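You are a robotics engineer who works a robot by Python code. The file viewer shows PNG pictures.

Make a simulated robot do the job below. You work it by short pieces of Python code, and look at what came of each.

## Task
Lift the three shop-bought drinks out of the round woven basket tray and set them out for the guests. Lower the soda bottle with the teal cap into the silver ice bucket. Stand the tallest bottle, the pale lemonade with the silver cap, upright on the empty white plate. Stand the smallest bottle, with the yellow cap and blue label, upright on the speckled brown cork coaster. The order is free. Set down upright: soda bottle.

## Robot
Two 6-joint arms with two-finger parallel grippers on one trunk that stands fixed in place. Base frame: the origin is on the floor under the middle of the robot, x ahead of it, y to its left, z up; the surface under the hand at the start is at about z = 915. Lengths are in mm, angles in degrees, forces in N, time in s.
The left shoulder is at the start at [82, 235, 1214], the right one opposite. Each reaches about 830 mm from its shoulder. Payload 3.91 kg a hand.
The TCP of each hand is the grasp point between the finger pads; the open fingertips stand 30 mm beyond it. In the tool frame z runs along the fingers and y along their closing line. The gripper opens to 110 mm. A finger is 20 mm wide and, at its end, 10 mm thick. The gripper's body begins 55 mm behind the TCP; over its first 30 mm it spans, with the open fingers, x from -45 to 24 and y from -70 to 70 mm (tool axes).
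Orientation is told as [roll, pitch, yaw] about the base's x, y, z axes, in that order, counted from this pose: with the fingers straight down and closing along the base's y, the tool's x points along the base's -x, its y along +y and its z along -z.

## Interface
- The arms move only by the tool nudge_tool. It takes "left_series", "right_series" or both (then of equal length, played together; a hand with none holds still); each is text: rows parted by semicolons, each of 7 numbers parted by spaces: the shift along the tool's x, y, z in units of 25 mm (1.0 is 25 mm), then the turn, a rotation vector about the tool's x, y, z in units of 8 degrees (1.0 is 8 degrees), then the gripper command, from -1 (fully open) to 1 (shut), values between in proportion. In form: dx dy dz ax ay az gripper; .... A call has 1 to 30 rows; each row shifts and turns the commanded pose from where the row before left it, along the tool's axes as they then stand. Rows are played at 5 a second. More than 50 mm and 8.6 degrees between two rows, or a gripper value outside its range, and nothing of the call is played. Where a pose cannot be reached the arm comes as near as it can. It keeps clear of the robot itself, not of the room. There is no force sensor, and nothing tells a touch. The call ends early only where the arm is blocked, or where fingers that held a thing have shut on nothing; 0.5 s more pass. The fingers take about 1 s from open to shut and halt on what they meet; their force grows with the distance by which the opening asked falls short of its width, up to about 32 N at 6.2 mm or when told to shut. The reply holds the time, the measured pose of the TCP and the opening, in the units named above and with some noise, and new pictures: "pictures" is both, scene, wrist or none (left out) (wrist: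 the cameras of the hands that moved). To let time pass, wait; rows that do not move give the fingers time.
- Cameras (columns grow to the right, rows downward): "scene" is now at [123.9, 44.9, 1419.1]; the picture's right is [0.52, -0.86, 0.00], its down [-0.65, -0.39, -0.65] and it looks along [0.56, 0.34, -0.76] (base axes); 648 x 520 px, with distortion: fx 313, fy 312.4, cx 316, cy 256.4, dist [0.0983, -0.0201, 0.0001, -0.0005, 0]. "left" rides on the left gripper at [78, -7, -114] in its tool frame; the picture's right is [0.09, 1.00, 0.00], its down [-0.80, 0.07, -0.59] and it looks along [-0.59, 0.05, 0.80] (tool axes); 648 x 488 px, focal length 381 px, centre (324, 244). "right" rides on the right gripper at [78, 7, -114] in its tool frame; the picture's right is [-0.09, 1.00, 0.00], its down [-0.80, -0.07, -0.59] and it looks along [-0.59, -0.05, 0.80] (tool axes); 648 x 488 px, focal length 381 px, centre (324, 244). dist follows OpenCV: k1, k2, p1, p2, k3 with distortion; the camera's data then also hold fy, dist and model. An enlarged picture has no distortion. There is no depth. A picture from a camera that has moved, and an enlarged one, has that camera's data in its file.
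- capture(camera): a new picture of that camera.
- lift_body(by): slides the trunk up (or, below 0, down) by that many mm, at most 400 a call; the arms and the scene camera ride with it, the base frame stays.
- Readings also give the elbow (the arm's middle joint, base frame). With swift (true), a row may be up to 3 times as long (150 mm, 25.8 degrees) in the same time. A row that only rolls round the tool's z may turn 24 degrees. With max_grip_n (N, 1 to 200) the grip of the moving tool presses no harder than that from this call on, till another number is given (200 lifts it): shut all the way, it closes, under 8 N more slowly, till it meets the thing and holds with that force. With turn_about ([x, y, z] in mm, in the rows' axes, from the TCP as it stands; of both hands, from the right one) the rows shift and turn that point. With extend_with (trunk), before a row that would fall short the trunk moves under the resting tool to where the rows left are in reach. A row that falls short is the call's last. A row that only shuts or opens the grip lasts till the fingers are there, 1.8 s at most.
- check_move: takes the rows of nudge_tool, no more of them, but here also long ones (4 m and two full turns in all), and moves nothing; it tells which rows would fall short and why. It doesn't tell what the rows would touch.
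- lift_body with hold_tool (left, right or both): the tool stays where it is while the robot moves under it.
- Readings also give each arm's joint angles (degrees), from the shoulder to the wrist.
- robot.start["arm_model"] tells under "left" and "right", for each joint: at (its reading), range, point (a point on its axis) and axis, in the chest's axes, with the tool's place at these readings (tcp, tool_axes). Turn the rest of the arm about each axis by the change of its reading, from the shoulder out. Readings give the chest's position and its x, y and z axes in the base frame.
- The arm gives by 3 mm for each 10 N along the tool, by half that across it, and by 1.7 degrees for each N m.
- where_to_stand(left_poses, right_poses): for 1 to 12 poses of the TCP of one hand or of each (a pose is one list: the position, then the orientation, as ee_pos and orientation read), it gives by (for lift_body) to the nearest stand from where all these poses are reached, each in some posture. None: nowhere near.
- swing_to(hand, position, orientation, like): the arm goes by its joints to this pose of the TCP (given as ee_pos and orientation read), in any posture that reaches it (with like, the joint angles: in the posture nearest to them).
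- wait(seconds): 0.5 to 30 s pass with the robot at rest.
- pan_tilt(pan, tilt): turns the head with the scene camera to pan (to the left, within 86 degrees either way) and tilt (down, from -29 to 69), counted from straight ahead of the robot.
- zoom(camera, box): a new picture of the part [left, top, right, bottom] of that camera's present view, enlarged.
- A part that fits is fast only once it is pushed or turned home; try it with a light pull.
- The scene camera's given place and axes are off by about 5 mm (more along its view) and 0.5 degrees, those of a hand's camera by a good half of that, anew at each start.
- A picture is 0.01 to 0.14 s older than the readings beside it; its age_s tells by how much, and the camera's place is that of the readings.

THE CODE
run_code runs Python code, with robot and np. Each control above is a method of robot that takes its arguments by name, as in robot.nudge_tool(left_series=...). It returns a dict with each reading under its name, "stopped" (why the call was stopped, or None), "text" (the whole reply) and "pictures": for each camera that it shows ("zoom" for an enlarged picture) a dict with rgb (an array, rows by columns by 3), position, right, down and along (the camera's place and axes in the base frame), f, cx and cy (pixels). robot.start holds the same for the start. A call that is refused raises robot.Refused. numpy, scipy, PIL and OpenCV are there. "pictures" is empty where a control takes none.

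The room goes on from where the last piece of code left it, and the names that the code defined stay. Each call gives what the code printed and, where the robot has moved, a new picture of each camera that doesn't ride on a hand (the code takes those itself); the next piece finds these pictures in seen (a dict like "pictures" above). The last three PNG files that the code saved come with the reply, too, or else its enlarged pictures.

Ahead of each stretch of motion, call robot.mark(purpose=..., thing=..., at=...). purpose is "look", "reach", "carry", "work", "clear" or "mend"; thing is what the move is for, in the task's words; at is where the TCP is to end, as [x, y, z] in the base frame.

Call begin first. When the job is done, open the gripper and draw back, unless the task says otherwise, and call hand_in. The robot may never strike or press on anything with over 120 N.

Request:
begin()

```text
The code runs in /workdir/runs/start0.
t: 0.0
left_ee_pos: [377.1, 461.1, 1295.0]
left_orientation: [0.0, 0.0, 0.0]
left_width: 110.1
left_joint angles: [6.3, 136.3, 0.0, 97.1, 136.6, -90.8, 6.5]
left_elbow: [81.7, 477.9, 1469.1]
right_ee_pos: [624.7, 44.7, 1295.8]
right_orientation: [-0.1, 0.2, 0.0]
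right_width: 110.1
right_joint angles: [119.6, -3.8, 0.0, 1.7, 24.8, -113.7, 27.7]
right_elbow: [373.6, -78.8, 1386.6]
trunk travel left (down, up): [-709.0, 231.0]
chest position: [4.6, 3.5, 1214.4]
chest axes: [[1.0, 0.0, -0.0039], [0.0, 1.0, -0.0024], [0.0039, 0.0024, 1.0]]
head pan, tilt: [31.2, 49.2]
at 0 s; pictures: scene
```

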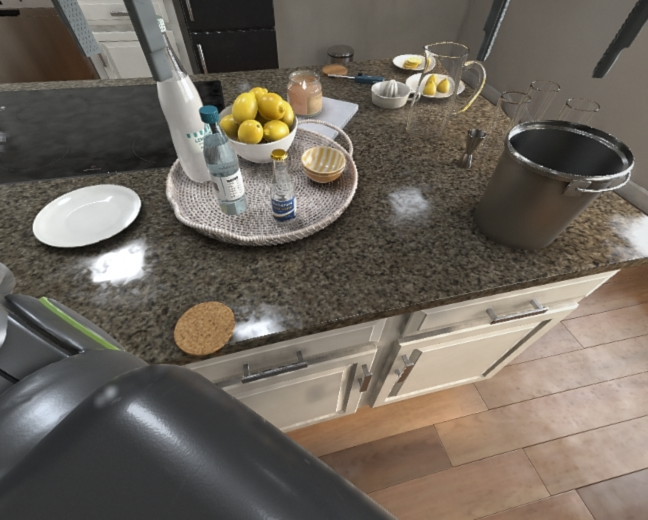

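```python
from PIL import Image
import json
print({k:v for k,v in robot.start.items() if k not in('pictures',)})
P={}
for c in ['scene','left','right']:
    r=robot.capture(camera=c)
    p=r['pictures'][c]; P[c]=p
    print(c,{k:v for k,v in p.items() if k!='rgb'})
    Image.fromarray(p['rgb']).resize((1296,int(p['rgb'].shape[0]*2)),Image.LANCZOS).save(c+'.png')
```

```text
{'stopped': None, 'text': 't: 0.0\nleft_ee_pos: [377.1, 461.1, 1295.0]\nleft_orientation: [0.0, 0.0, 0.0]\nleft_width: 110.1\nleft_joint angles: [6.3, 136.3, 0.0, 97.1, 136.6, -90.8, 6.5]\nleft_elbow: [81.7, 477.9, 1469.1]\nright_ee_pos: [624.7, 44.7, 1295.8]\nright_orientation: [-0.1, 0.2, 0.0]\nright_width: 110.1\nright_joint angles: [119.6, -3.8, 0.0, 1.7, 24.8, -113.7, 27.7]\nright_elbow: [373.6, -78.8, 1386.6]\ntrunk travel left (down, up): [-709.0, 231.0]\nchest position: [4.6, 3.5, 1214.4]\nchest axes: [[1.0, 0.0, -0.0039], [0.0, 1.0, -0.0024], [0.0039, 0.0024, 1.0]]\nhead pan, tilt: [31.2, 49.2]', 't': 0.0, 'left_ee_pos': [377.1, 461.1, 1295.0], 'left_orientation': [0.0, 0.0, 0.0], 'left_width': 110.1, 'left_joint angles': [6.3, 136.3, 0.0, 97.1, 136.6, -90.8, 6.5], 'left_elbow': [81.7, 477.9, 1469.1], 'right_ee_pos': [624.7, 44.7, 1295.8], 'right_orientation': [-0.1, 0.2, 0.0], 'right_width': 110.1, 'right_joint angles': [119.6, -3.8, 0.0, 1.7, 24.8, -113.7, 27.7], 'right_elbow': [373.6, -78.8, 1386.6], 'trunk travel left (down, up)': [-709.0, 231.0], 'chest position': [4.6, 3.5, 1214.4], 'chest axes': [[1.0, 0.0, -0.0039], [0.0, 1.0, -0.0024], [0.0039, 0.0024, 1.0]], 'head pan, tilt': [31.2, 49.2], 'arm_model': {'left': {'at': [6.3, 136.31, 0.0, 97.13, 136.58, -90.75, 6.47], 'range': [[-66.0, 170.0], [-23.0, 147.0], [0.0, 0.0], [2.0, 144.0], [-164.0, 164.0], [-115.0, 115.0], [-172.0, 172.0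]], 'point': [[75.3, 162.0, 0.9], [77.2, 232.0, 1.2], [70.8, 304.4, 76.9], [75.8, 472.9, 255.9], [169.2, 476.0, 272.3], [365.1, 453.8, 276.2], [365.5, 454.0, 221.2]], 'axis': [[0.001, -0.9683, -0.2498], [0.9935, -0.0274, 0.1101], [0.0, 0.0, 0.0], [0.0958, 0.7235, -0.6837], [-0.9934, 0.1129, -0.0197], [-0.1128, -0.9936, -0.0048], [-0.007, -0.004, 1.0]], 'slides': [False, False, False, False, False, False, False], 'tcp': [366.4, 454.5, 86.2], 'tool_axes': [[-1.0, 0.0001, -0.007], [0.0001, 1.0, 0.004], [0.007, 0.004, -1.0]]}, 'right': {'at': [119.64, -3.84, 0.0, 1.75, 24.85, -113.66, 27.66], 'range': [[-66.0, 170.0], [-23.0, 147.0], [0.0, 0.0], [2.0, 144.0], [-164.0, 164.0], [-115.0, 115.0], [-172.0, 172.0]], 'point': [[75.3, -168.0, 0.1], [90.3, -231.6, 25.0], [176.8, -187.8, 65.2], [368.9, -81.3, 175.7], [454.4, -46.0, 197.0], [613.9, 37.6, 277.4], [614.2, 37.8, 222.4]], 'axis': [[-0.0009, -0.9695, 0.245], [0.4978, -0.213, -0.8407], [0.0, 0.0, 0.0], [0.2695, -0.8834, 0.3833], [0.8088, 0.4237, 0.4078], [0.4642, -0.8857, -0.0004], [0.0061, 0.0037, -1.0]], 'slides': [False, False, False, False, False, False, False], 'tcp': [615.0, 38.3, 87.4], 'tool_axes': [[-1.0, 0.0001, -0.0061], [0.0, 1.0, 0.0037], [0.0061, 0.0037, -1.0]]}}}
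scene {'position': array([ 123.9,   44.9, 1419.1]), 'right': array([ 5.181e-01, -8.553e-01,  1.000e-04]), 'down': array([-0.6503, -0.394 , -0.6495]), 'along': array([ 0.5556,  0.3364, -0.7603]), 'f': 313.0, 'cx': 316.0, 'cy': 256.4, 'fy': 312.4, 'dist': array([ 0.0983, -0.0201,  0.0001, -0.0005,  0.    ]), 'model': 'radial', 'age_s': 0.041}
left {'position': array([ 299.1,  452.7, 1407.3]), 'right': array([-8.740e-02,  9.961e-01, -6.000e-04]), 'down': array([0.8015, 0.0707, 0.5938]), 'along': array([ 0.5915,  0.0514, -0.8047]), 'f': 381.3, 'cx': 324.0, 'cy': 244.0, 'age_s': 0.043}
right {'position': array([ 547.5,   52.2, 1410.2]), 'right': array([ 0.0874,  0.9961, -0.0013]), 'down': array([ 0.802 , -0.0697,  0.5933]), 'along': array([ 0.5909, -0.0529, -0.805 ]), 'f': 381.3, 'cx': 324.0, 'cy': 244.0, 'age_s': 0.023}
at 0 s; pictures: scene.png, left.png, right.png
```

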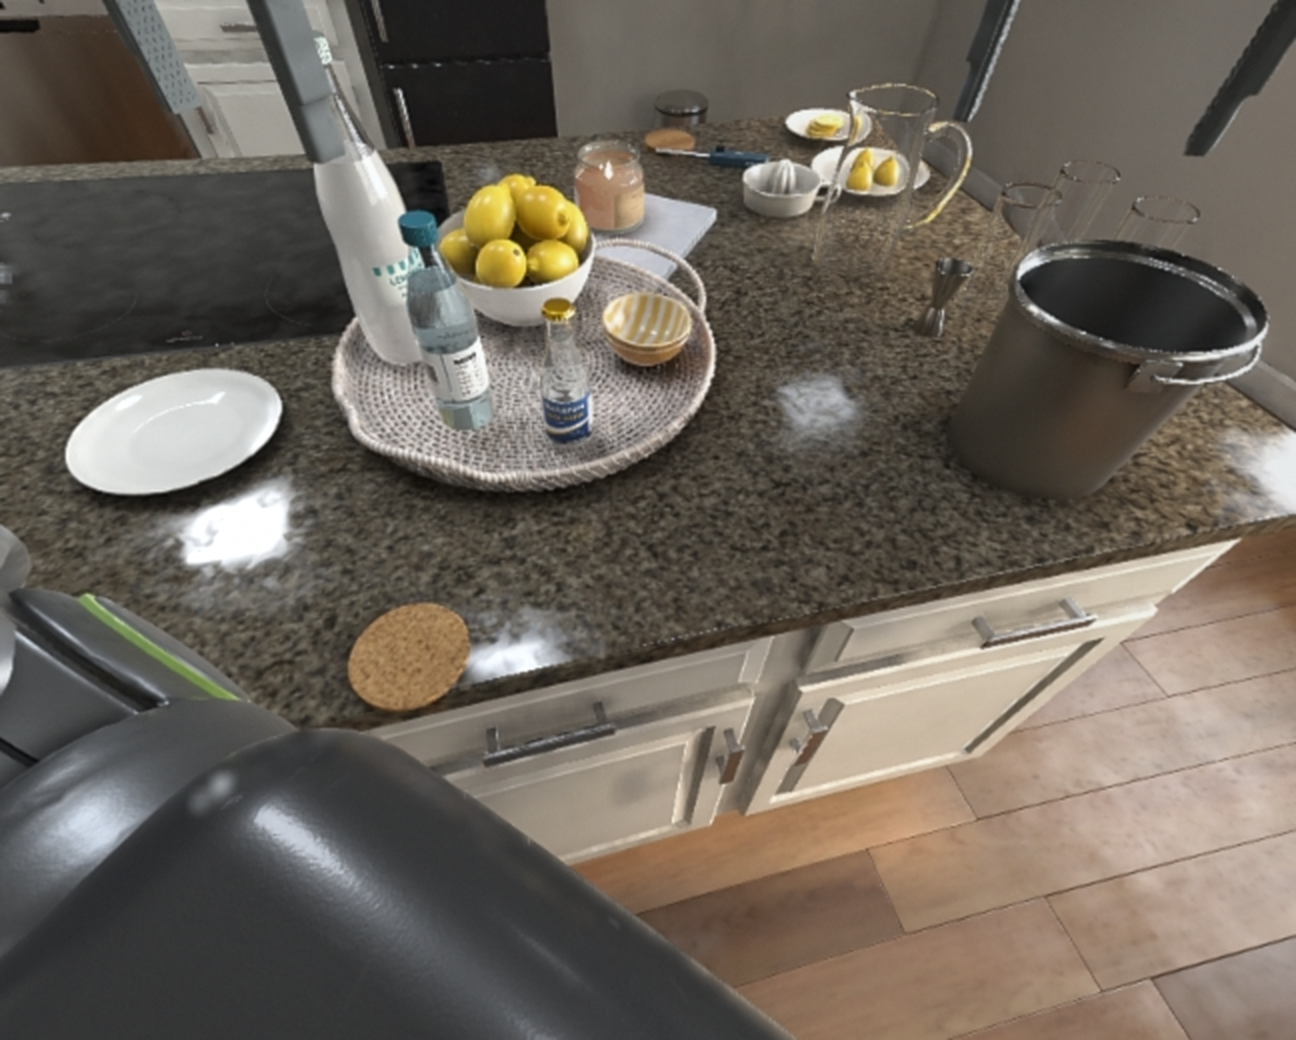

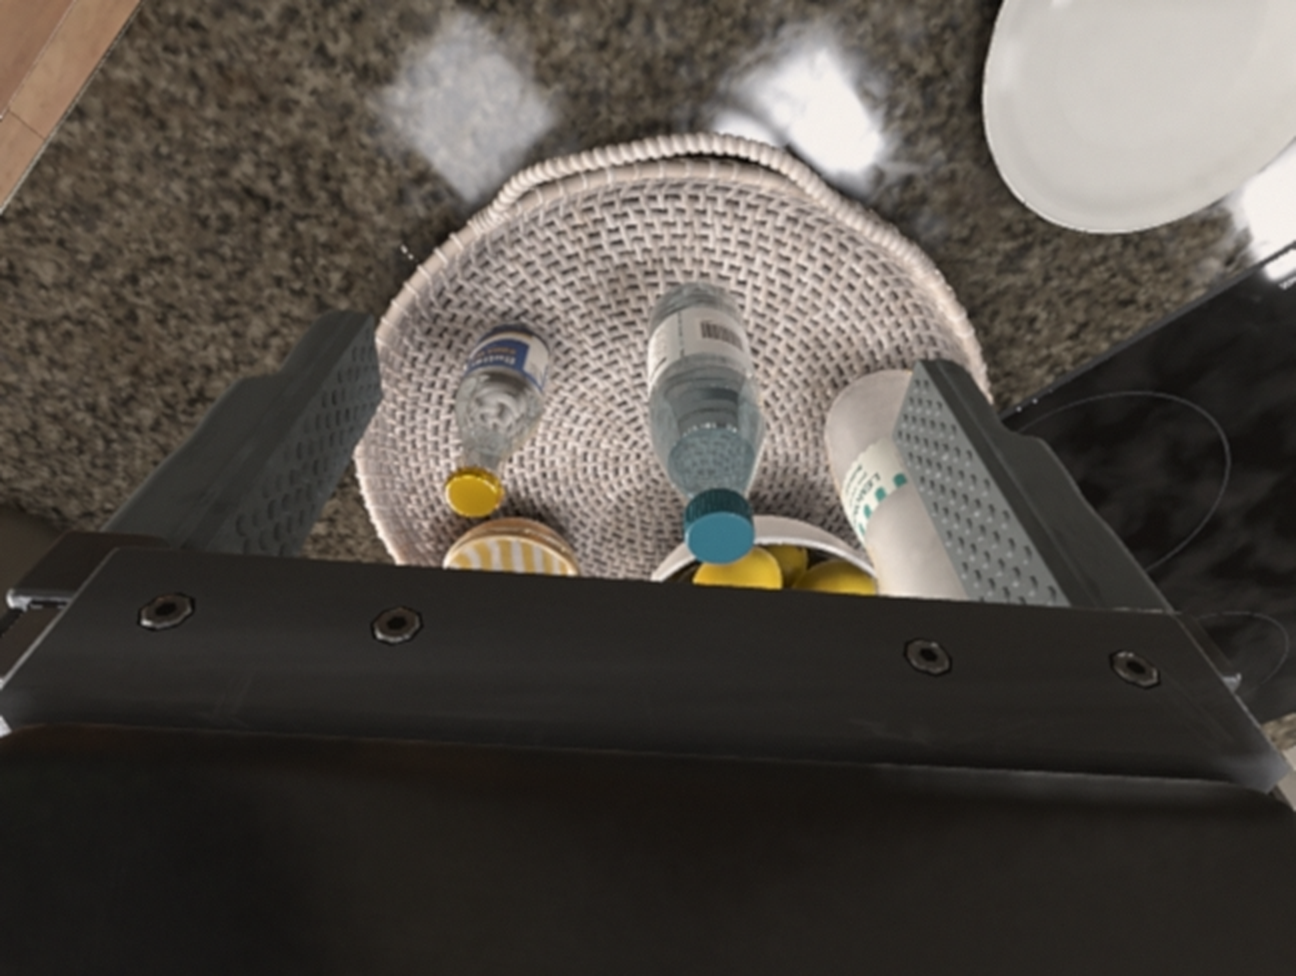

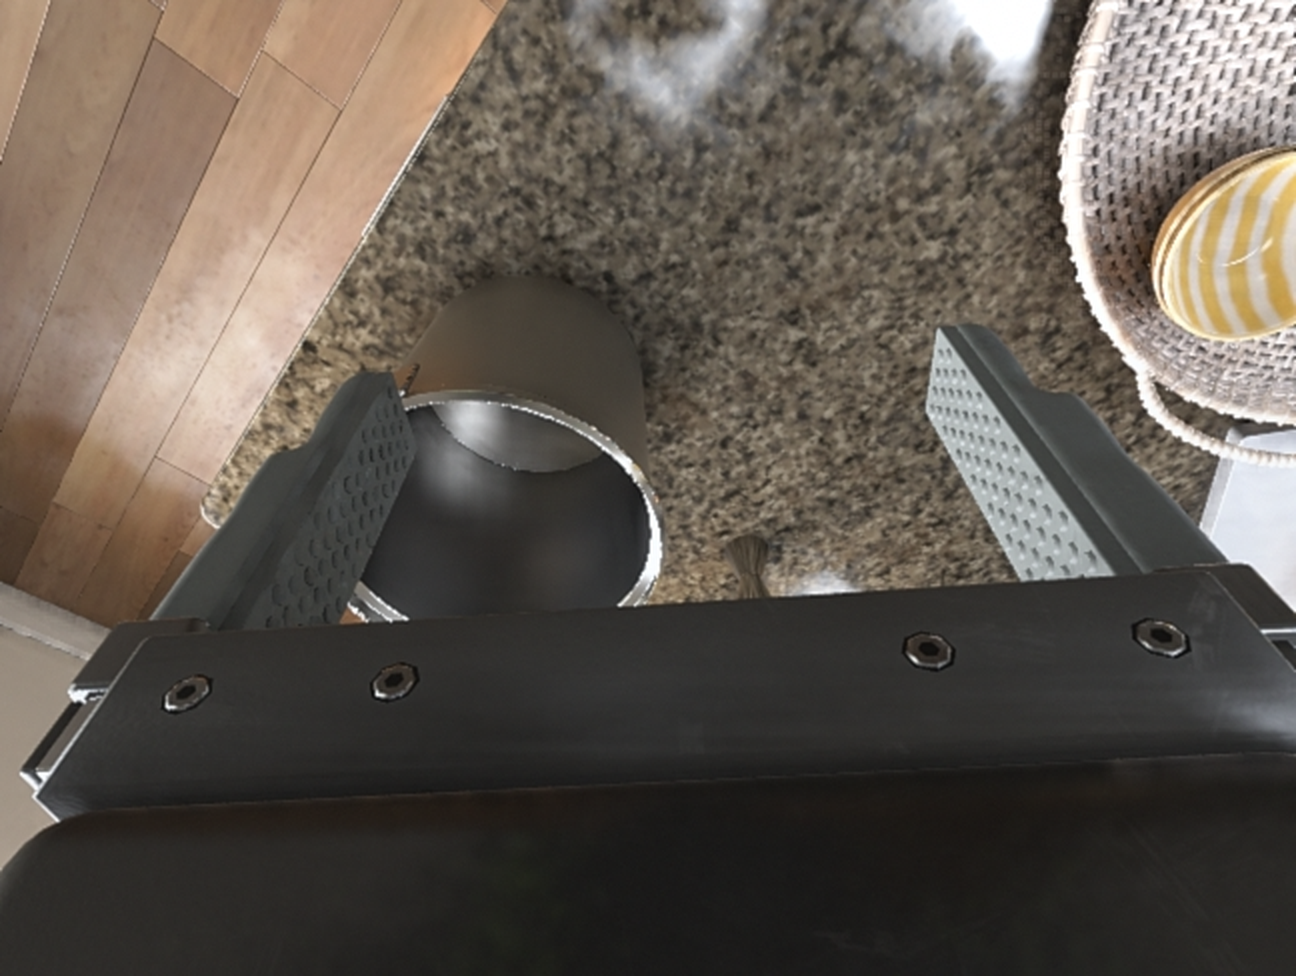

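```python
import cv2
def ray(p,u,v):
    fy=p.get('fy',p['f'])
    if p.get('dist') is not None:
        K=np.array([[p['f'],0,p['cx']],[0,fy,p['cy']],[0,0,1.]])
        x,y=cv2.undistortPointsIter(np.array([[[u,v]]],float),K,np.array(p['dist'],float),None,None,(3,100,1e-9))[0,0]
    else:
        x,y=(u-p['cx'])/p['f'],(v-p['cy'])/fy
    d=np.array(p['along'])+x*np.array(p['right'])+y*np.array(p['down'])
    return np.array(p['position'],float),d/np.linalg.norm(d)
def onz(p,u,v,z):
    o,d=ray(p,u,v); return o+d*(z-o[2])/d[2]
def proj(p,X):
    X=np.atleast_2d(np.array(X,float))-np.array(p['position'])
    z=X@np.array(p['along']); x=X@np.array(p['right'])/z; y=X@np.array(p['down'])/z
    if p.get('dist') is not None:
        k1,k2,p1,p2,k3=p['dist']; r2=x*x+y*y; s=1+k1*r2+k2*r2**2+k3*r2**3
        x,y=x*s+2*p1*x*y+p2*(r2+2*x*x), y*s+p1*(r2+2*y*y)+2*p2*x*y
    return np.stack([p['cx']+p['f']*x,p['cy']+p.get('fy',p['f'])*y],-1)
def tri(obs):
    A=np.zeros((3,3));b=np.zeros(3);R=[]
    for p,u,v in obs:
        o,d=ray(p,u,v);M=np.eye(3)-np.outer(d,d);A+=M;b+=M@o;R.append((o,M))
    X=np.linalg.solve(A,b)
    return X,[np.linalg.norm(M@(X-o)) for o,M in R]
Z={}
def zoom(name,cam,box):
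    p=robot.zoom(camera=cam,box=box)['pictures']['zoom']; Z[name]=p
    Image.fromarray(p['rgb']).save(name+'.png')
    print(name,p['rgb'].shape,{k:v for k,v in p.items() if k!='rgb'})
    return p
zoom('s1','scene',[130,0,290,200]);zoom('s2','scene',[185,95,325,235]);zoom('l1','left',[200,120,420,300]);
```

```text
s1 (520, 648, 3) {'position': array([ 123.9,   44.9, 1419.1]), 'right': array([ 5.181e-01, -8.553e-01,  1.000e-04]), 'down': array([-0.6503, -0.394 , -0.6495]), 'along': array([ 0.5556,  0.3364, -0.7603]), 'f': 859.0, 'cx': 604.6, 'cy': 669.8, 'age_s': 0.041}
s2 (520, 648, 3) {'position': array([ 123.9,   44.9, 1419.1]), 'right': array([ 5.181e-01, -8.553e-01,  1.000e-04]), 'down': array([-0.6503, -0.394 , -0.6495]), 'along': array([ 0.5556,  0.3364, -0.7603]), 'f': 1188.9, 'cx': 551.5, 'cy': 599.9, 'age_s': 0.041}
l1 (488, 648, 3) {'position': array([ 299.1,  452.7, 1407.3]), 'right': array([-8.740e-02,  9.961e-01, -6.000e-04]), 'down': array([0.8015, 0.0707, 0.5938]), 'along': array([ 0.5915,  0.0514, -0.8047]), 'f': 1033.7, 'cx': 362.0, 'cy': 336.2, 'age_s': 0.043}
at 0 s; pictures: s1.png, s2.png, l1.png
```

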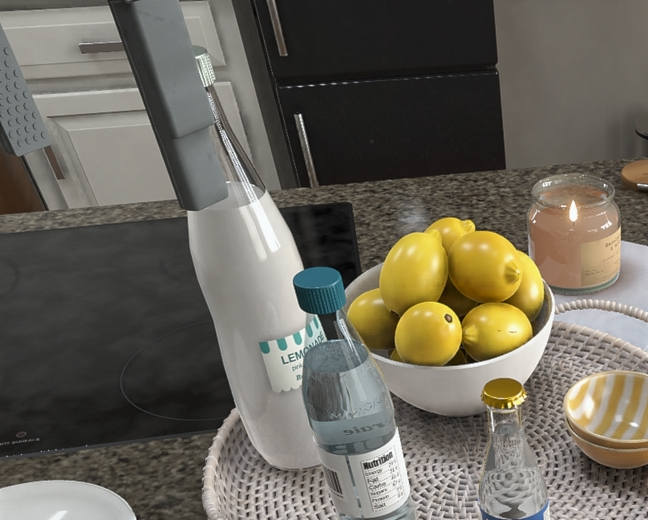

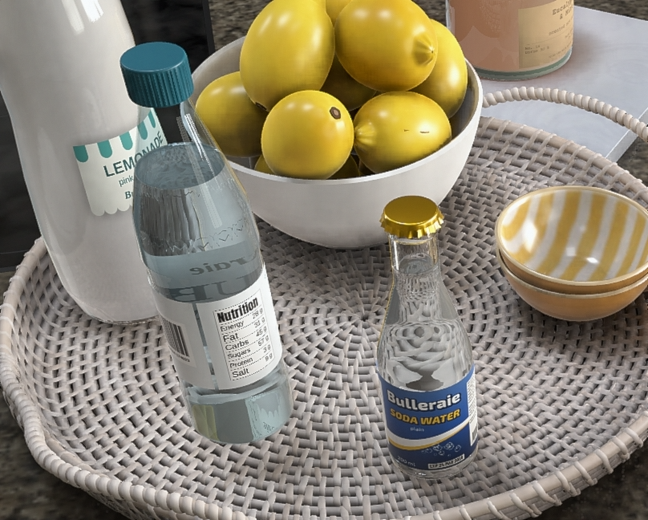

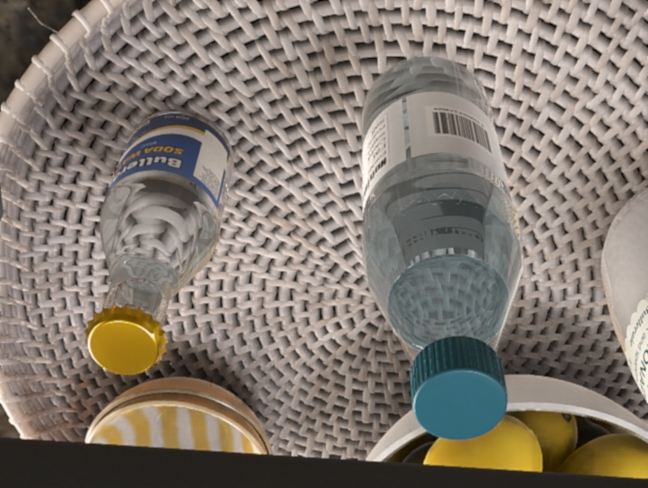

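```python
np.set_printoptions(precision=1,suppress=True)
print('teal',tri([(Z['s2'],153.5,57),(Z['l1'],460,404)]))
print('yel',tri([(Z['s2'],411,209),(Z['l1'],123,346)]))
zoom('s3','scene',[20,165,160,265]);zoom('s4','scene',[160,285,250,370]);zoom('s5','scene',[455,100,648,265]);
```

```text
teal (array([ 510. ,  502.2, 1154.6]), [np.float64(0.8365923465220031), np.float64(0.8365923465221573)])
yel (array([ 543.8,  382.2, 1093.5]), [np.float64(1.2025272956071353), np.float64(1.202527295607408)])
s3 (520, 648, 3) {'position': array([ 123.9,   44.9, 1419.1]), 'right': array([ 0.5, -0.9,  0. ]), 'down': array([-0.7, -0.4, -0.6]), 'along': array([ 0.6,  0.3, -0.8]), 'f': 1608.0, 'cx': 1426.1, 'cy': 466.6, 'age_s': 0.041}
s4 (520, 648, 3) {'position': array([ 123.9,   44.9, 1419.1]), 'right': array([ 0.5, -0.9,  0. ]), 'down': array([-0.7, -0.4, -0.6]), 'along': array([ 0.6,  0.3, -0.8]), 'f': 1937.3, 'cx': 996.5, 'cy': -173.3, 'age_s': 0.041}
s5 (520, 648, 3) {'position': array([ 123.9,   44.9, 1419.1]), 'right': array([ 0.5, -0.9,  0. ]), 'down': array([-0.7, -0.4, -0.6]), 'along': array([ 0.6,  0.3, -0.8]), 'f': 1018.8, 'cx': -377.3, 'cy': 491.9, 'age_s': 0.041}
at 0 s; pictures: s3.png, s4.png, s5.png
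```

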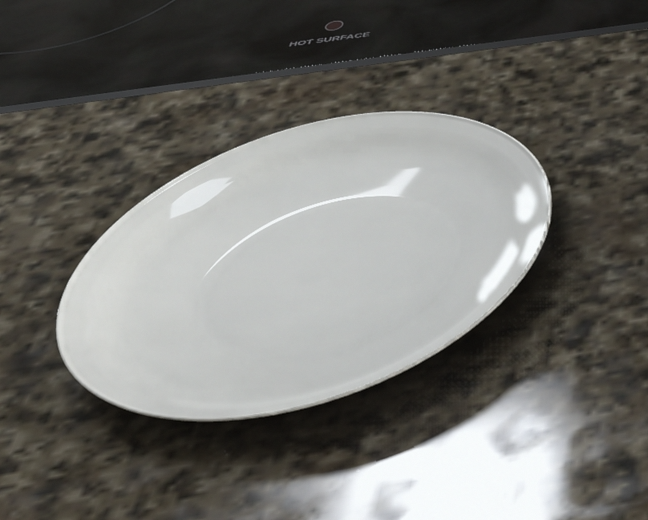

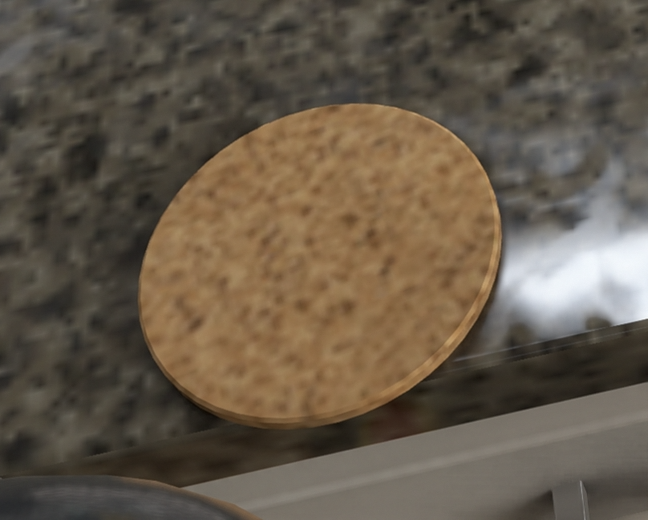

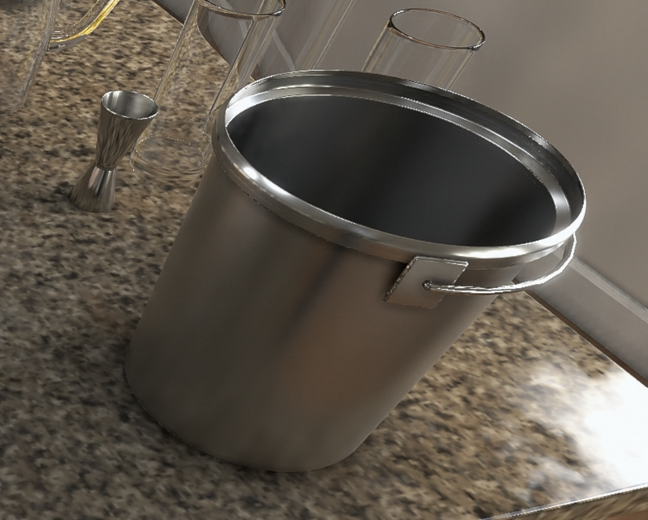

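```python
zoom('r1','right',[150,120,370,320]);zoom('s6','scene',[130,0,230,90]);zoom('l2','left',[390,0,648,310]);
```

```text
r1 (488, 648, 3) {'position': array([ 547.5,   52.2, 1410.2]), 'right': array([ 0.1,  1. , -0. ]), 'down': array([ 0.8, -0.1,  0.6]), 'along': array([ 0.6, -0.1, -0.8]), 'f': 930.3, 'cx': 480.2, 'cy': 302.6, 'age_s': 0.023}
s6 (520, 648, 3) {'position': array([ 123.9,   44.9, 1419.1]), 'right': array([ 0.5, -0.9,  0. ]), 'down': array([-0.7, -0.4, -0.6]), 'along': array([ 0.6,  0.3, -0.8]), 'f': 1928.4, 'cx': 1119.3, 'cy': 1497.4, 'age_s': 0.041}
l2 (488, 648, 3) {'position': array([ 299.1,  452.7, 1407.3]), 'right': array([-0.1,  1. , -0. ]), 'down': array([0.8, 0.1, 0.6]), 'along': array([ 0.6,  0.1, -0.8]), 'f': 600.2, 'cx': 138.0, 'cy': 384.1, 'age_s': 0.043}
at 0 s; pictures: r1.png, s6.png, l2.png
```

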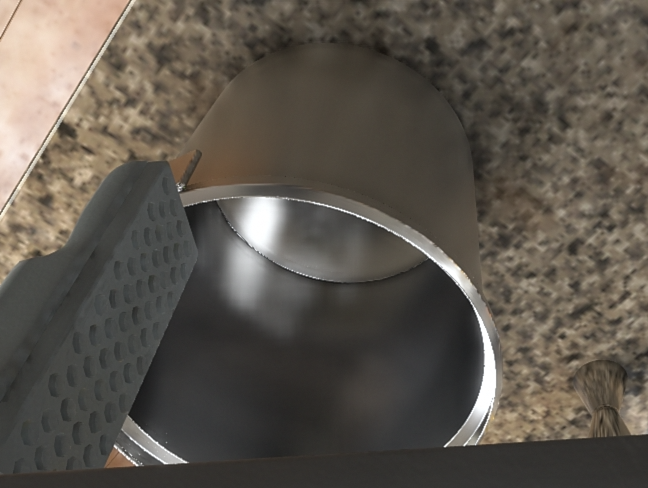

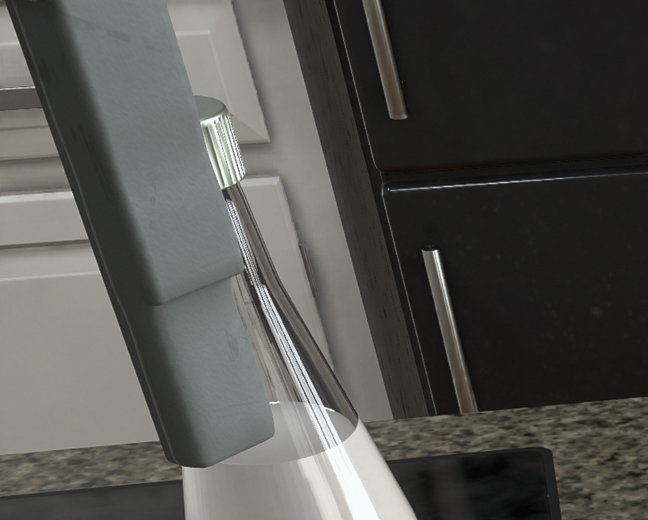

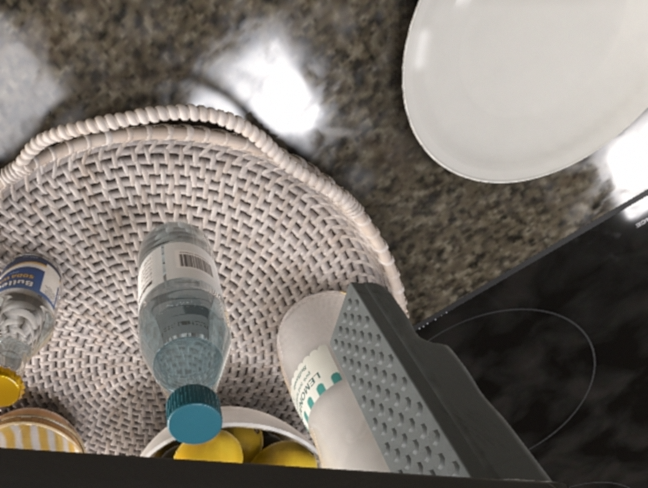

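```python
from scipy.optimize import least_squares
def fitcirc(obs,x0,z=None):
    def res(q):
        zz=q[3] if z is None else z
        return [np.linalg.norm(onz(p,u,v,zz)[:2]-q[:2])-q[2] for p,pts in obs for u,v in pts]
    s=least_squares(res,x0 if z is None else x0[:3]); return s.x,np.abs(s.fun).max()
pl_s=[(56,325),(70,276),(120,220),(200,166),(300,127),(400,111),(470,121),(530,155),(551,205),(535,258),(480,324),(400,372),(300,409),(200,421),(120,408),(72,372)]
pl_l=[(417,0),(404,50),(403,100),(418,145),(455,174),(500,183),(550,174),(600,149)]
print('plate',fitcirc([(Z['s3'],pl_s),(Z['l2'],pl_l)],[300,750,100,935]))
for z in (925,935,945):print(z,fitcirc([(Z['s3'],pl_s)],[300,750,100],z))
co=[(139,290),(152,230),(200,169),(270,123),(355,103),(420,114),(475,155),(497,220),(484,282),(440,345),(370,397),(290,418),(220,407),(165,368)]
for z in (918,921,925):print('coaster',z,fitcirc([(Z['s4'],co)],[300,350,50],z))
bk_s=[(219,125),(235,93),(270,76),(320,70),(400,78),(480,104),(540,137),(575,172),(585,205),(570,232),(535,247),(480,251),(400,242),(330,220),(260,180),(228,148)]
bk_r=[(190,196),(240,188),(300,189),(360,204),(420,236),(465,279),(495,335),(499,385),(480,432),(130,449)]
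print('bucket rim',fitcirc([(Z['s5'],bk_s),(Z['r1'],bk_r)],[750,0,100,1120]))
bb_s=[(124,372),(135,400),(165,430),(210,455),(260,469),(300,471),(340,460)]
bb_r=[(235,76),(265,55),(300,45),(340,42),(380,49),(420,70),(450,100),(467,135)]
print('bucket base',fitcirc([(Z['s5'],bb_s),(Z['r1'],bb_r)],[750,0,80,915]))
print('bucket base',fitcirc([(Z['s5'],bb_s),(Z['r1'],bb_r)],[750,0,80,915],915))
bi=[(219,203),(235,232),(265,258),(300,275),(345,282),(390,277),(425,262)]
for z in (917,925,935,950):print('inner',z,fitcirc([(Z['r1'],bi)],[750,0,80],z))
```

```text
plate (array([323.7, 734. ,  99.1, 945.4]), np.float64(2.404108721780574))
925 (array([331.7, 763.9, 103.1]), np.float64(1.8546331536270628))
935 (array([327.5, 749.3, 101. ]), np.float64(1.8170975748388258))
945 (array([323.3, 734.8,  98.9]), np.float64(1.7795619921518266))
coaster 918 (array([252.9, 349.6,  49.8]), np.float64(0.6940971717526097))
coaster 921 (array([252.1, 347.8,  49.5]), np.float64(0.6899417313968925))
coaster 925 (array([251.1, 345.3,  49.1]), np.float64(0.6844011479633707))
bucket rim (array([ 804.7,  -58.6,   94.2, 1101.8]), np.float64(5.4169710711226315))
bucket base (array([807.9, -57.3,  81.4, 913.4]), np.float64(2.2937556221828146))
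bucket base (array([806.8, -57.1,  81.5]), np.float64(2.0726124415256493))
inner 917 (array([808.8, -56.1,  78.1]), np.float64(0.9058698020418205))
inner 925 (array([804.6, -54.3,  76.9]), np.float64(0.8911760521038019))
inner 935 (array([799.3, -52.1,  75.3]), np.float64(0.8728088689999822))
inner 950 (array([791.3, -48.9,  72.9]), np.float64(0.8452581484296502))
at 0 s; pictures: none, as the robot has not moved
```

```python
def sil(p,u,v,c):
    o,d=ray(p,u,v); h=d[:2]/np.linalg.norm(d[:2]); w=np.array(c[:2])-o[:2]
    t=w@h/np.linalg.norm(d[:2]); return np.array([h[0]*w[1]-h[1]*w[0],o[2]+t*d[2]])
T=np.array([510,502.2]);Y=np.array([543.8,382.2])
print('teal s')
for uv in [(120,62),(186,52),(129,96),(193,86),(133,190),(232,165),(136,235),(257,230),(152,290),(268,280),(182,385),(283,360),(193,420),(291,405)]: print(uv,sil(Z['s2'],*uv,T))
print('teal l')
for uv in [(412,405),(507,402),(361,225),(522,235),(362,140),(500,130),(366,95),(485,95)]: print(uv,sil(Z['l1'],*uv,T))
print('yel s')
for uv in [(380,222),(444,220),(389,250),(438,250),(388,290),(448,285),(377,350),(472,345),(381,400),(476,390),(389,450),(479,440)]: print(uv,sil(Z['s2'],*uv,Y))
# base front points
def frontz(p,u,v,c,r):
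    o,d=ray(p,u,v); w=np.array(c[:2])-o[:2]; return o[2]+d[2]*(np.linalg.norm(w)-r)/np.linalg.norm(d[:2])
print('teal base', [frontz(Z['s2'],245,444,T,r) for r in (24,27,30)], [frontz(Z['l1'],420,56,T,r) for r in (24,27,30)])
print('yel base', [frontz(Z['s2'],436,479,Y,r) for r in (22,24,26)], [frontz(Z['l1'],190,108,Y,r) for r in (22,24,26)])
lb_s=[(68,294),(80,310),(100,320),(125,323),(150,319)]
lb_l=[(280,325),(290,307),(305,297),(325,291),(343,292)]
print('lem base',fitcirc([(Z['s2'],lb_s),(Z['l2'],lb_l)],[540,620,40,930]))
```

```text
teal s
(120, 62) [ -15.1 1155.2]
(186, 52) [  16.  1155.4]
(129, 96) [ -15.3 1138.6]
(193, 86) [  15.6 1138.8]
(133, 190) [ -26.  1090.9]
(232, 165) [  25.8 1095.4]
(136, 235) [ -31. 1066.]
(257, 230) [  31.4 1056.4]
(152, 290) [ -31.3 1031.7]
(268, 280) [  31.6 1024.4]
(182, 385) [-30.5 964.9]
(283, 360) [ 30.5 968.1]
(193, 420) [-30.2 937.6]
(291, 405) [ 29.5 933.3]
teal l
(412, 405) [  15.  1152.5]
(507, 402) [ -15.2 1156.1]
(361, 225) [  31.5 1040.2]
(522, 235) [ -31.9 1063.4]
(362, 140) [ 31.2 961.3]
(500, 130) [-33.4 971.2]
(366, 95) [ 29.1 908.6]
(485, 95) [-30.4 928.9]
yel s
(380, 222) [ -15.2 1088.8]
(444, 220) [  16.8 1087.4]
(389, 250) [ -12.4 1072.4]
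(438, 250) [  12.6 1070.2]
(388, 290) [ -15.4 1048.6]
(448, 285) [  16.3 1048.8]
(377, 350) [ -25.4 1011.1]
(472, 345) [  27.  1009.3]
(381, 400) [-27. 976.]
(476, 390) [ 27.7 977.4]
(389, 450) [-26.4 937.5]
(479, 440) [ 27.6 939.2]
teal base [np.float64(929.5328831967036), np.float64(932.0893908226271), np.float64(934.6458984485508)] [np.float64(917.3877400523791), np.float64(925.0175376964232), np.float64(932.6473353404673)]
yel base [np.float64(929.9853513786462), np.float64(931.8789517914299), np.float64(933.7725522042135)] [np.float64(921.7612601327824), np.float64(925.9351840709104), np.float64(930.1091080090384)]
lem base (array([-309457.2, -113550. ,  330352.6,     942.9]), np.float64(16.74536059971433))
at 0 s; pictures: none, as the robot has not moved
```

```python
def az(p,u,v):
    o,d=ray(p,u,v); return np.degrees(np.arctan2(d[1],d[0]))
for a,b in [((190,240),(285,222)),((184,466),(357,418))]:
    pass
print(az(Z['s6'],184,470),az(Z['s6'],372,445), az(Z['s1'],190,240),az(Z['s1'],286,222),az(Z['s1'],199,285),az(Z['s1'],301,258),az(Z['s1'],240,420))
print(az(Z['l2'],278,345),az(Z['l2'],290,392),az(Z['l2'],313,440),az(Z['l2'],320,465))
for L in ([520,620],[530,630],[535,640],[540,645],[545,650]):
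    print(L,[sil(Z['s1'],*uv,L) for uv in [(190,240),(286,222),(199,285),(301,258),(240,420)]],[sil(Z['l2'],*uv,L) for uv in [(278,345),(290,392),(313,440),(320,465)]], sil(Z['s6'],226,108,L))
for z in (925,930,935,940):
    print(z,[onz(Z['s2'],u,v,z)[:2] for u,v in lb_s],[onz(Z['l2'],u,v,z)[:2] for u,v in lb_l])
```

```text
55.89864733098089 51.205041978352526 56.30939768328664 50.72630711675644 56.69637954065109 50.416137156577086 57.18944486666034
28.2778582900702 27.71001486995267 28.53896280861969 28.3389011569027
[520, 620] [array([ -10.6, 1151.8]), array([  57.4, 1154.6]), array([ -15.3, 1120.3]), array([  61.2, 1128.3]), array([ -21.3, 1007.3])] [array([  42.7, 1015.3]), array([  45.4, 1074.7]), array([  41.4, 1125.7]), array([  42.4, 1147.7])] [  37.6 1260.3]
[530, 630] [array([ -13.3, 1146.5]), array([  56. , 1149.2]), array([ -18.1, 1114.4]), array([  59.9, 1122.4]), array([-24.3, 999.1])] [array([ 46.8, 995.9]), array([  49.6, 1058.3]), array([  45.4, 1111.7]), array([  46.4, 1134.9])] [  35.8 1257.1]
[535, 640] [array([ -11.9, 1142.3]), array([  58.5, 1145.1]), array([ -16.8, 1109.7]), array([  62.4, 1117.8]), array([-23.1, 992.5])] [array([ 53.2, 982.9]), array([  56.1, 1047.2]), array([  51.8, 1102.3]), array([  52.9, 1126.2])] [  38.  1254.6]
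[540, 645] [array([ -13.3, 1139.6]), array([  57.8, 1142.4]), array([ -18.3, 1106.7]), array([  61.7, 1114.9]), array([-24.5, 988.5])] [array([ 55.2, 973.2]), array([  58.2, 1039. ]), array([  53.8, 1095.4]), array([  54.9, 1119.8])] [  37.1 1253. ]
[545, 650] [array([ -14.7, 1137. ]), array([  57.1, 1139.7]), array([ -19.7, 1103.7]), array([  61. , 1111.9]), array([-26. , 984.4])] [array([ 57.3, 963.5]), array([  60.3, 1030.8]), array([  55.8, 1088.4]), array([  56.9, 1113.4])] [  36.2 1251.4]
925 [array([550.5, 699.2]), array([541.4, 678.3]), array([540.3, 658.2]), array([546.7, 641.2]), array([558.9, 629.7])] [array([573.9, 609.2]), array([554.4, 613.9]), array([543.1, 625. ]), array([535.7, 641.3]), array([535.2, 657.7])]
930 [array([546.2, 692.6]), array([537.2, 671.9]), array([536.1, 652. ]), array([542.4, 635.1]), array([554.5, 623.8])] [array([571.1, 607.6]), array([551.7, 612.3]), array([540.6, 623.2]), array([533.2, 639.4]), array([532.8, 655.5])]
935 [array([541.9, 686. ]), array([533. , 665.5]), array([531.9, 645.8]), array([538.2, 629.1]), array([550.1, 617.9])] [array([568.2, 605.9]), array([549.1, 610.6]), array([538.1, 621.4]), array([530.7, 637.4]), array([530.3, 653.4])]
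940 [array([537.6, 679.4]), array([528.8, 659.1]), array([527.7, 639.6]), array([533.9, 623.1]), array([545.7, 612. ])] [array([565.4, 604.3]), array([546.5, 608.9]), array([535.6, 619.6]), array([528.3, 635.4]), array([527.9, 651.3])]
at 0 s; pictures: none, as the robot has not moved
```

```python
from scipy.spatial.transform import Rotation as Ro, Slerp
AM=robot.start['arm_model']; R0=np.diag([-1.,1,-1])
CH=np.array(robot.start['chest position']); CA=np.array(robot.start['chest axes']).T
def rpy2R(o): return Ro.from_euler('xyz',o,degrees=True).as_matrix()@R0
def R2rpy(R): return Ro.from_matrix(R@R0.T).as_euler('xyz',degrees=True)
def fk(h,q,dz=0,full=False):
    m=AM[h];R=np.eye(3);t=np.zeros(3);pts=[]
    for i in range(7):
        a=np.array(m['axis'][i]);p=np.array(m['point'][i]);pts.append(R@p+t)
        if np.linalg.norm(a)<.5: continue
        Ri=Ro.from_rotvec(a/np.linalg.norm(a)*np.radians(q[i]-m['at'][i])).as_matrix()
        t=R@(p-Ri@p)+t;R=R@Ri
    c=CH+[0,0,dz]
    X=c+CA@(R@np.array(m['tcp'])+t);RR=CA@R@np.array(m['tool_axes']).T
    return (X,RR,[c+CA@p for p in pts]) if full else (X,RR)
IDX=[0,1,3,4,5,6]
def ik(h,X,R,q0,dz=0):
    rg=np.array(AM[h]['range'])[IDX]
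    def res(x):
        q=np.zeros(7);q[IDX]=x;P_,R_=fk(h,q,dz)
        return np.r_[P_-X,200*Ro.from_matrix(R_@R.T).as_rotvec()]
    s=least_squares(res,np.clip(np.array(q0,float)[IDX],rg[:,0]+.01,rg[:,1]-.01),bounds=(rg[:,0],rg[:,1]),max_nfev=60)
    q=np.zeros(7);q[IDX]=s.x;return q,np.linalg.norm(s.fun)
def allik(h,X,R,dz=0,n=14):
    rng=np.random.default_rng(0);rg=np.array(AM[h]['range']);out=[]
    for i in range(n):
        q,e=ik(h,np.array(X,float),R,rng.uniform(rg[:,0],rg[:,1]),dz)
        if e<1 and not any(np.abs(q-o).max()<3 for o in out): out.append(q)
    return out
def ori(lean,yaw): return rpy2R([0,-lean,yaw])
for nm,X,os_ in [('yel',[544,382,1075],[(0,0),(20,0),(30,-30),(45,-45)]),('coaster',[252,348,1072],[(0,0),(20,-60),(30,-90),(45,-90)]),('teal',[510,502,1143],[(60,0),(60,30),(60,-20)]),('bucket',[803,-55,1137],[(55,-22),(60,-22),(65,-22)]),('lem',[567,645,1090],[(80,30),(80,10)]),('plate',[324,735,1090],[(80,30),(80,60),(80,10)])]:
    for o in os_:
        print(nm,o)
        for q in allik('left',X,ori(*o),n=10): print('    ',q,'elbow',fk('left',q,full=True)[2][3])
```

```text
yel (0, 0)
yel (20, 0)
yel (30, -30)
     [ 31.4  56.2   0.  105.7  70.3 -97.5  -3.6] elbow [ 241.7  513.7 1069.3]
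yel (45, -45)
     [ 23.   63.3   0.  102.1 -91.3  76.  155.6] elbow [ 194.9  541.4 1083.9]
     [ 23.   63.3   0.  102.2  88.7 -76.  -24.4] elbow [ 194.9  541.4 1083.9]
coaster (0, 0)
coaster (20, -60)
coaster (30, -90)
coaster (45, -90)
teal (60, 0)
teal (60, 30)
     [  13.    79.1    0.   124.2 -146.2   80.5 -115.2] elbow [ 136.9  577.1 1157.3]
     [-25.9 134.3   0.  122.1  27.5 -44.8 124.9] elbow [ 166.8  491.9 1435.5]
     [ -25.9  134.4    0.   122.1 -152.5   44.8  -55.1] elbow [ 166.9  491.8 1435.6]
     [ 13.   79.1   0.  124.2  33.8 -80.4  64.8] elbow [ 136.9  577.1 1157.2]
teal (60, -20)
bucket (55, -22)
     [ 75.8  -8.1   0.   44.9   5.2 -61.2   3.9] elbow [ 415.2  117.8 1136.1]
bucket (60, -22)
     [ 72.2  -8.8   0.   49.5   3.6 -57.6   3.6] elbow [ 409.   118.8 1115.5]
bucket (65, -22)
     [ 69.1  -9.5   0.   53.    2.3 -53.3   3.2] elbow [ 402.3  119.4 1097.8]
lem (80, 30)
     [  4.2  70.4   0.   95.6   4.5 -39.6  67.8] elbow [ 115.6  564.8 1099.4]
lem (80, 10)
     [  -1.7   77.6    0.    87.3 -143.6   10.3 -138. ] elbow [  94.6  577.5 1138.8]
     [ -1.7  77.6   0.   87.3  36.4 -10.3  42. ] elbow [  94.6  577.4 1138.7]
plate (80, 30)
plate (80, 60)
plate (80, 10)
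at 0 s; pictures: none, as the robot has not moved
```

```python
import time
def mk(h):
    m=AM[h];A=np.array(m['axis'])[IDX];A=A/np.linalg.norm(A,axis=1)[:,None]
    K=np.array([[[0,-a[2],a[1]],[a[2],0,-a[0]],[-a[1],a[0],0]] for a in A])
    U,_,V=np.linalg.svd(np.array(m['tool_axes']).T)
    return dict(A=A,K=K,K2=K@K,P=np.array(m['point'])[IDX],at=np.array(m['at'])[IDX],tcp=np.array(m['tcp']),T=U@V,rg=np.array(m['range'])[IDX])
MM={h:mk(h) for h in('left','right')}
U,_,V=np.linalg.svd(CA);CA=U@V
def FK(h,Q,dz=0):
    m=MM[h];Q=np.atleast_2d(Q);n=len(Q);th=np.radians(Q-m['at'])
    R=np.tile(CA,(n,1,1));t=np.tile(CH+[0,0,dz],(n,1));ps=[];ax=[]
    for i in range(6):
        ps.append(R@m['P'][i]+t);ax.append(R@m['A'][i])
        Ri=np.eye(3)+np.sin(th[:,i])[:,None,None]*m['K'][i]+(1-np.cos(th[:,i]))[:,None,None]*m['K2'][i]
        R=R@Ri;t=ps[-1]-R@m['P'][i]
    return R@m['tcp']+t,R@m['T'],np.stack(ps,1),np.stack(ax,1)
def IK(h,X,R,Q,dz=0,it=30):
    Q=np.atleast_2d(np.array(Q,float)).copy()
    for k in range(it):
        p,r,ps,ax=FK(h,Q,dz)
        e=np.concatenate([X-p,200*Ro.from_matrix(R@r.transpose(0,2,1)).as_rotvec()],1)
        if np.abs(e).max()<.02:break
        J=np.concatenate([np.cross(ax,p[:,None]-ps),200*ax],2).transpose(0,2,1)
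        d=np.degrees(np.linalg.solve(J.transpose(0,2,1)@J+4*np.eye(6),(J.transpose(0,2,1)@e[...,None]))[...,0])
        Q+=d*np.minimum(1,30/np.abs(d).max(1,keepdims=True).clip(1e-9))
    return Q,np.linalg.norm(e,axis=1)
def marg(h,q): rg=MM[h]['rg'];return np.minimum(q-rg[:,0],rg[:,1]-q).min(-1)
def ALL(h,X,R,dz=0,n=16,mm=0):
    rg=MM[h]['rg'];Q,e=IK(h,np.array(X,float),R,np.random.default_rng(0).uniform(rg[:,0],rg[:,1],(n,6)),dz)
    Q=(Q+180)%360-180;out=[]
    for q in Q[e<1]:
        f=q.copy();f[3]+=180;f[4]*=-1;f[5]+=180;f=(f+180)%360-180
        for c in(q,f):
            if marg(h,c)>mm and not any(np.abs(c-o).max()<3 for o in out):out.append(c)
    return out
t0=time.time()
yaws=range(-90,91,15)
for dz in(0,120,220):
  for nm,X,leans in [('yel',[544,382,1075],(0,20,40,60)),('coaster',[252,348,1072],(0,20,40,60)),('teal',[510,502,1143],(40,50,60)),('bucket',[803,-55,1137],(40,50,60,70)),('lem',[567,645,1090],(70,80)),('plate',[324,735,1090],(70,80)),('lemN',[567,645,1225],(50,70)),('plateN',[324,735,1225],(50,70))]:
    for l in leans:
        s=''
        for y in yaws:
            o=[q for q in ALL('left',X,ori(l,y),dz,n=10) if q[4]<0]
            s+='%4d'%max([marg('left',q) for q in o]) if o else '   .'
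        print('%3d %8s %2d'%(dz,nm,l),s)
print(list(yaws),time.time()-t0)
```

```text
0      yel  0    .   .   .   .   .   .   .   .   .   .   .   .   .
  0      yel 20    .   .   .   2   2   0   .   .   .   .   .   .   .
  0      yel 40    1  12  23  31  34  29  20   7   .   .   .   .   .
  0      yel 60    7  24  43  41  32  24  18  15  14   8   5   0   .
  0  coaster  0    .   .   .   .   .   .   .   .   .   .   .   .   .
  0  coaster 20    .   .   .   .   .   .   .   .   .   .   .   .   .
  0  coaster 40    .   .   .   .   .   .   .   .   .   .   .   .   .
  0  coaster 60    .   .   .   .   .   .   .   .   .   .   .   .   .
  0     teal 40    .   4  19  35  49  42  36  31  18   1   .   .   .
  0     teal 50    .   8  27  39   .   .   .  27  24   5   .   .   .
  0     teal 60    .  10  33  22   .   .   .   .  19  10   .   .   .
  0   bucket 40    .   .   .   .   .   .   .   .   .   .   .   .   .
  0   bucket 50    .   .   .  21  17  14  11   .   .   .   .   .   .
  0   bucket 60    .   .  12  20  16  12   8   7   .   .   .   .   .
  0   bucket 70    .   .  24  20  15  10   6   4   .   .   .   .   .
  0      lem 70    .   .   .   .  36  35  60  54  49  47  34  24  16
  0      lem 80    .   .   .   .  23  17  33  53  48  47  40  30  21
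  0    plate 70    .   .   .   2   5   .   .   .   .   .   .   .   .
  0    plate 80    .   .   .   .   0   .   .   .   .   .   .   .  22
  0     lemN 50    .   .   .   .  21  35  44  43  34  22  12   5   1
  0     lemN 70    .   .   .   .  40  38  50  50  49  39  24  15  10
  0   plateN 50    .   .   .   4   .   .   .   .   .   .   .   .   .
  0   plateN 70    .   .   .   .   .   .   .   .   .   .   .   .   .
120      yel  0    .   .   .   .   .   .   .   .   .   .   .   .   .
120      yel 20    1   5   9  12  13  12   9   5   1   .   .   .   .
120      yel 40    8  19  30  38  39  33  30  23  15   8   3   .   .
120      yel 60    9  26  43  49  39  32  26  24  25  29  22  14   4
120  coaster  0    .   .   .   .   .   .   .   .   .   .   .   .   .
120  coaster 20    .   .   .   .   .   .   .   .   .   .   .   .   .
120  coaster 40    .   .   .   .   .   .   .   .   .   .   .   .   .
120  coaster 60   19   .   .   .   .   .   .   .   .   .   .   .   .
120     teal 40    0  14  28  43  48  41  35  31  27  13   1   .   .
120     teal 50    .  15  33  49  48  39  32  27  25  17   5   .   .
120     teal 60    .  14  35  36  40  39  31  25  23  23  12   4   .
120   bucket 40    .   .   .   .   .   .   .   .   .   .   .   .   .
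120   bucket 50    .   .   .  18  14  11   8   .   .   .   .   .   .
120   bucket 60    .   .   .  18  14   9   6   .   .   .   .   .   .
120   bucket 70    .   .   .  18  13   8   5   .   .   .   .   .   .
120      lem 70    .   .   .   .  32  35  56  62  57  56  47  35  26
120      lem 80    .   .   .   .  24  19  22  64  58  57  53  40  30
120    plate 70    .   .   .   .   .   .  13   .   .   .  20  36  23
120    plate 80    .   .   .   .   .   .  21   6   5  17  27  36  23
120     lemN 50    .   .   .  17  35  51  60  59  48  34  22  13   7
120     lemN 70    .   .   .   .  36  34  59  53  48  47  33  22  15
120   plateN 50    .   .   .   9   .   .   .   .   .   .   .   .   .
120   plateN 70    .   .   .   3   9   .   .   .   .   .   .   .   .
220      yel  0    4   4   4   4   4   4   4   4   4   4   4   4   4
220      yel 20   10  15  19  22  23  23  22  19  15  12   8   4   1
220      yel 40   14  24  35  43  48  43  39  38  32  26  19  12   5
220      yel 60   11  26  43  59  51  44  39  37  36  30  26  25  14
220  coaster  0    5   5   5   5   5   5   5   5   5   5   5   5   5
220  coaster 20   14  12  10   7   5   2   0   .   .   .   .   .   .
220  coaster 40   26  22  18  14  10   6   2   0   .   .   1   4   7
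220  coaster 60   38  31  24  18  14  13  11   8   7   7   1   .   0
220     teal 40    6  18  32  45  54  46  41  37  35  24  14   6   .
220     teal 50    3  18  34  52  55  46  39  34  32  31  20  11   3
220     teal 60    .  15  34  45  52  47  39  34  32  33  27  18   8
220   bucket 40    .   .   .   .   .   .   .   .   .   .   .   .   .
220   bucket 50    .   .   .   .   .   .   .   .   .   .   .   .   .
220   bucket 60    .   .   .   .  13   9   .   .   .   .   .   .   .
220   bucket 70    .   .   .   .  13   9   .   .   .   .   .   .   .
220      lem 70    .   .   .   .   .  33  40  65  69  64  59  47  38
220      lem 80    .   .   .   .   .  19  11   .  66  61  57  50  39
220    plate 70    .   .   .   .   .   .   .  25  17  32  38  46  33
220    plate 80    .   .   .   .   .   .   .  21   5  34  40  47  34
220     lemN 50    .   .   .   9  41  58  67  62  57  44  32  23  16
220     lemN 70    .   .   .   .  37  35  59  59  54  52  43  32  23
220   plateN 50    .   .   .  20   .   .   .   .   .   .   .   .  29
220   plateN 70    .   .   .   .   .  10   .   .   .   .   .  27  22
[-90, -75, -60, -45, -30, -15, 0, 15, 30, 45, 60, 75, 90] 4.369794130325317
at 0 s; pictures: none, as the robot has not moved
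```

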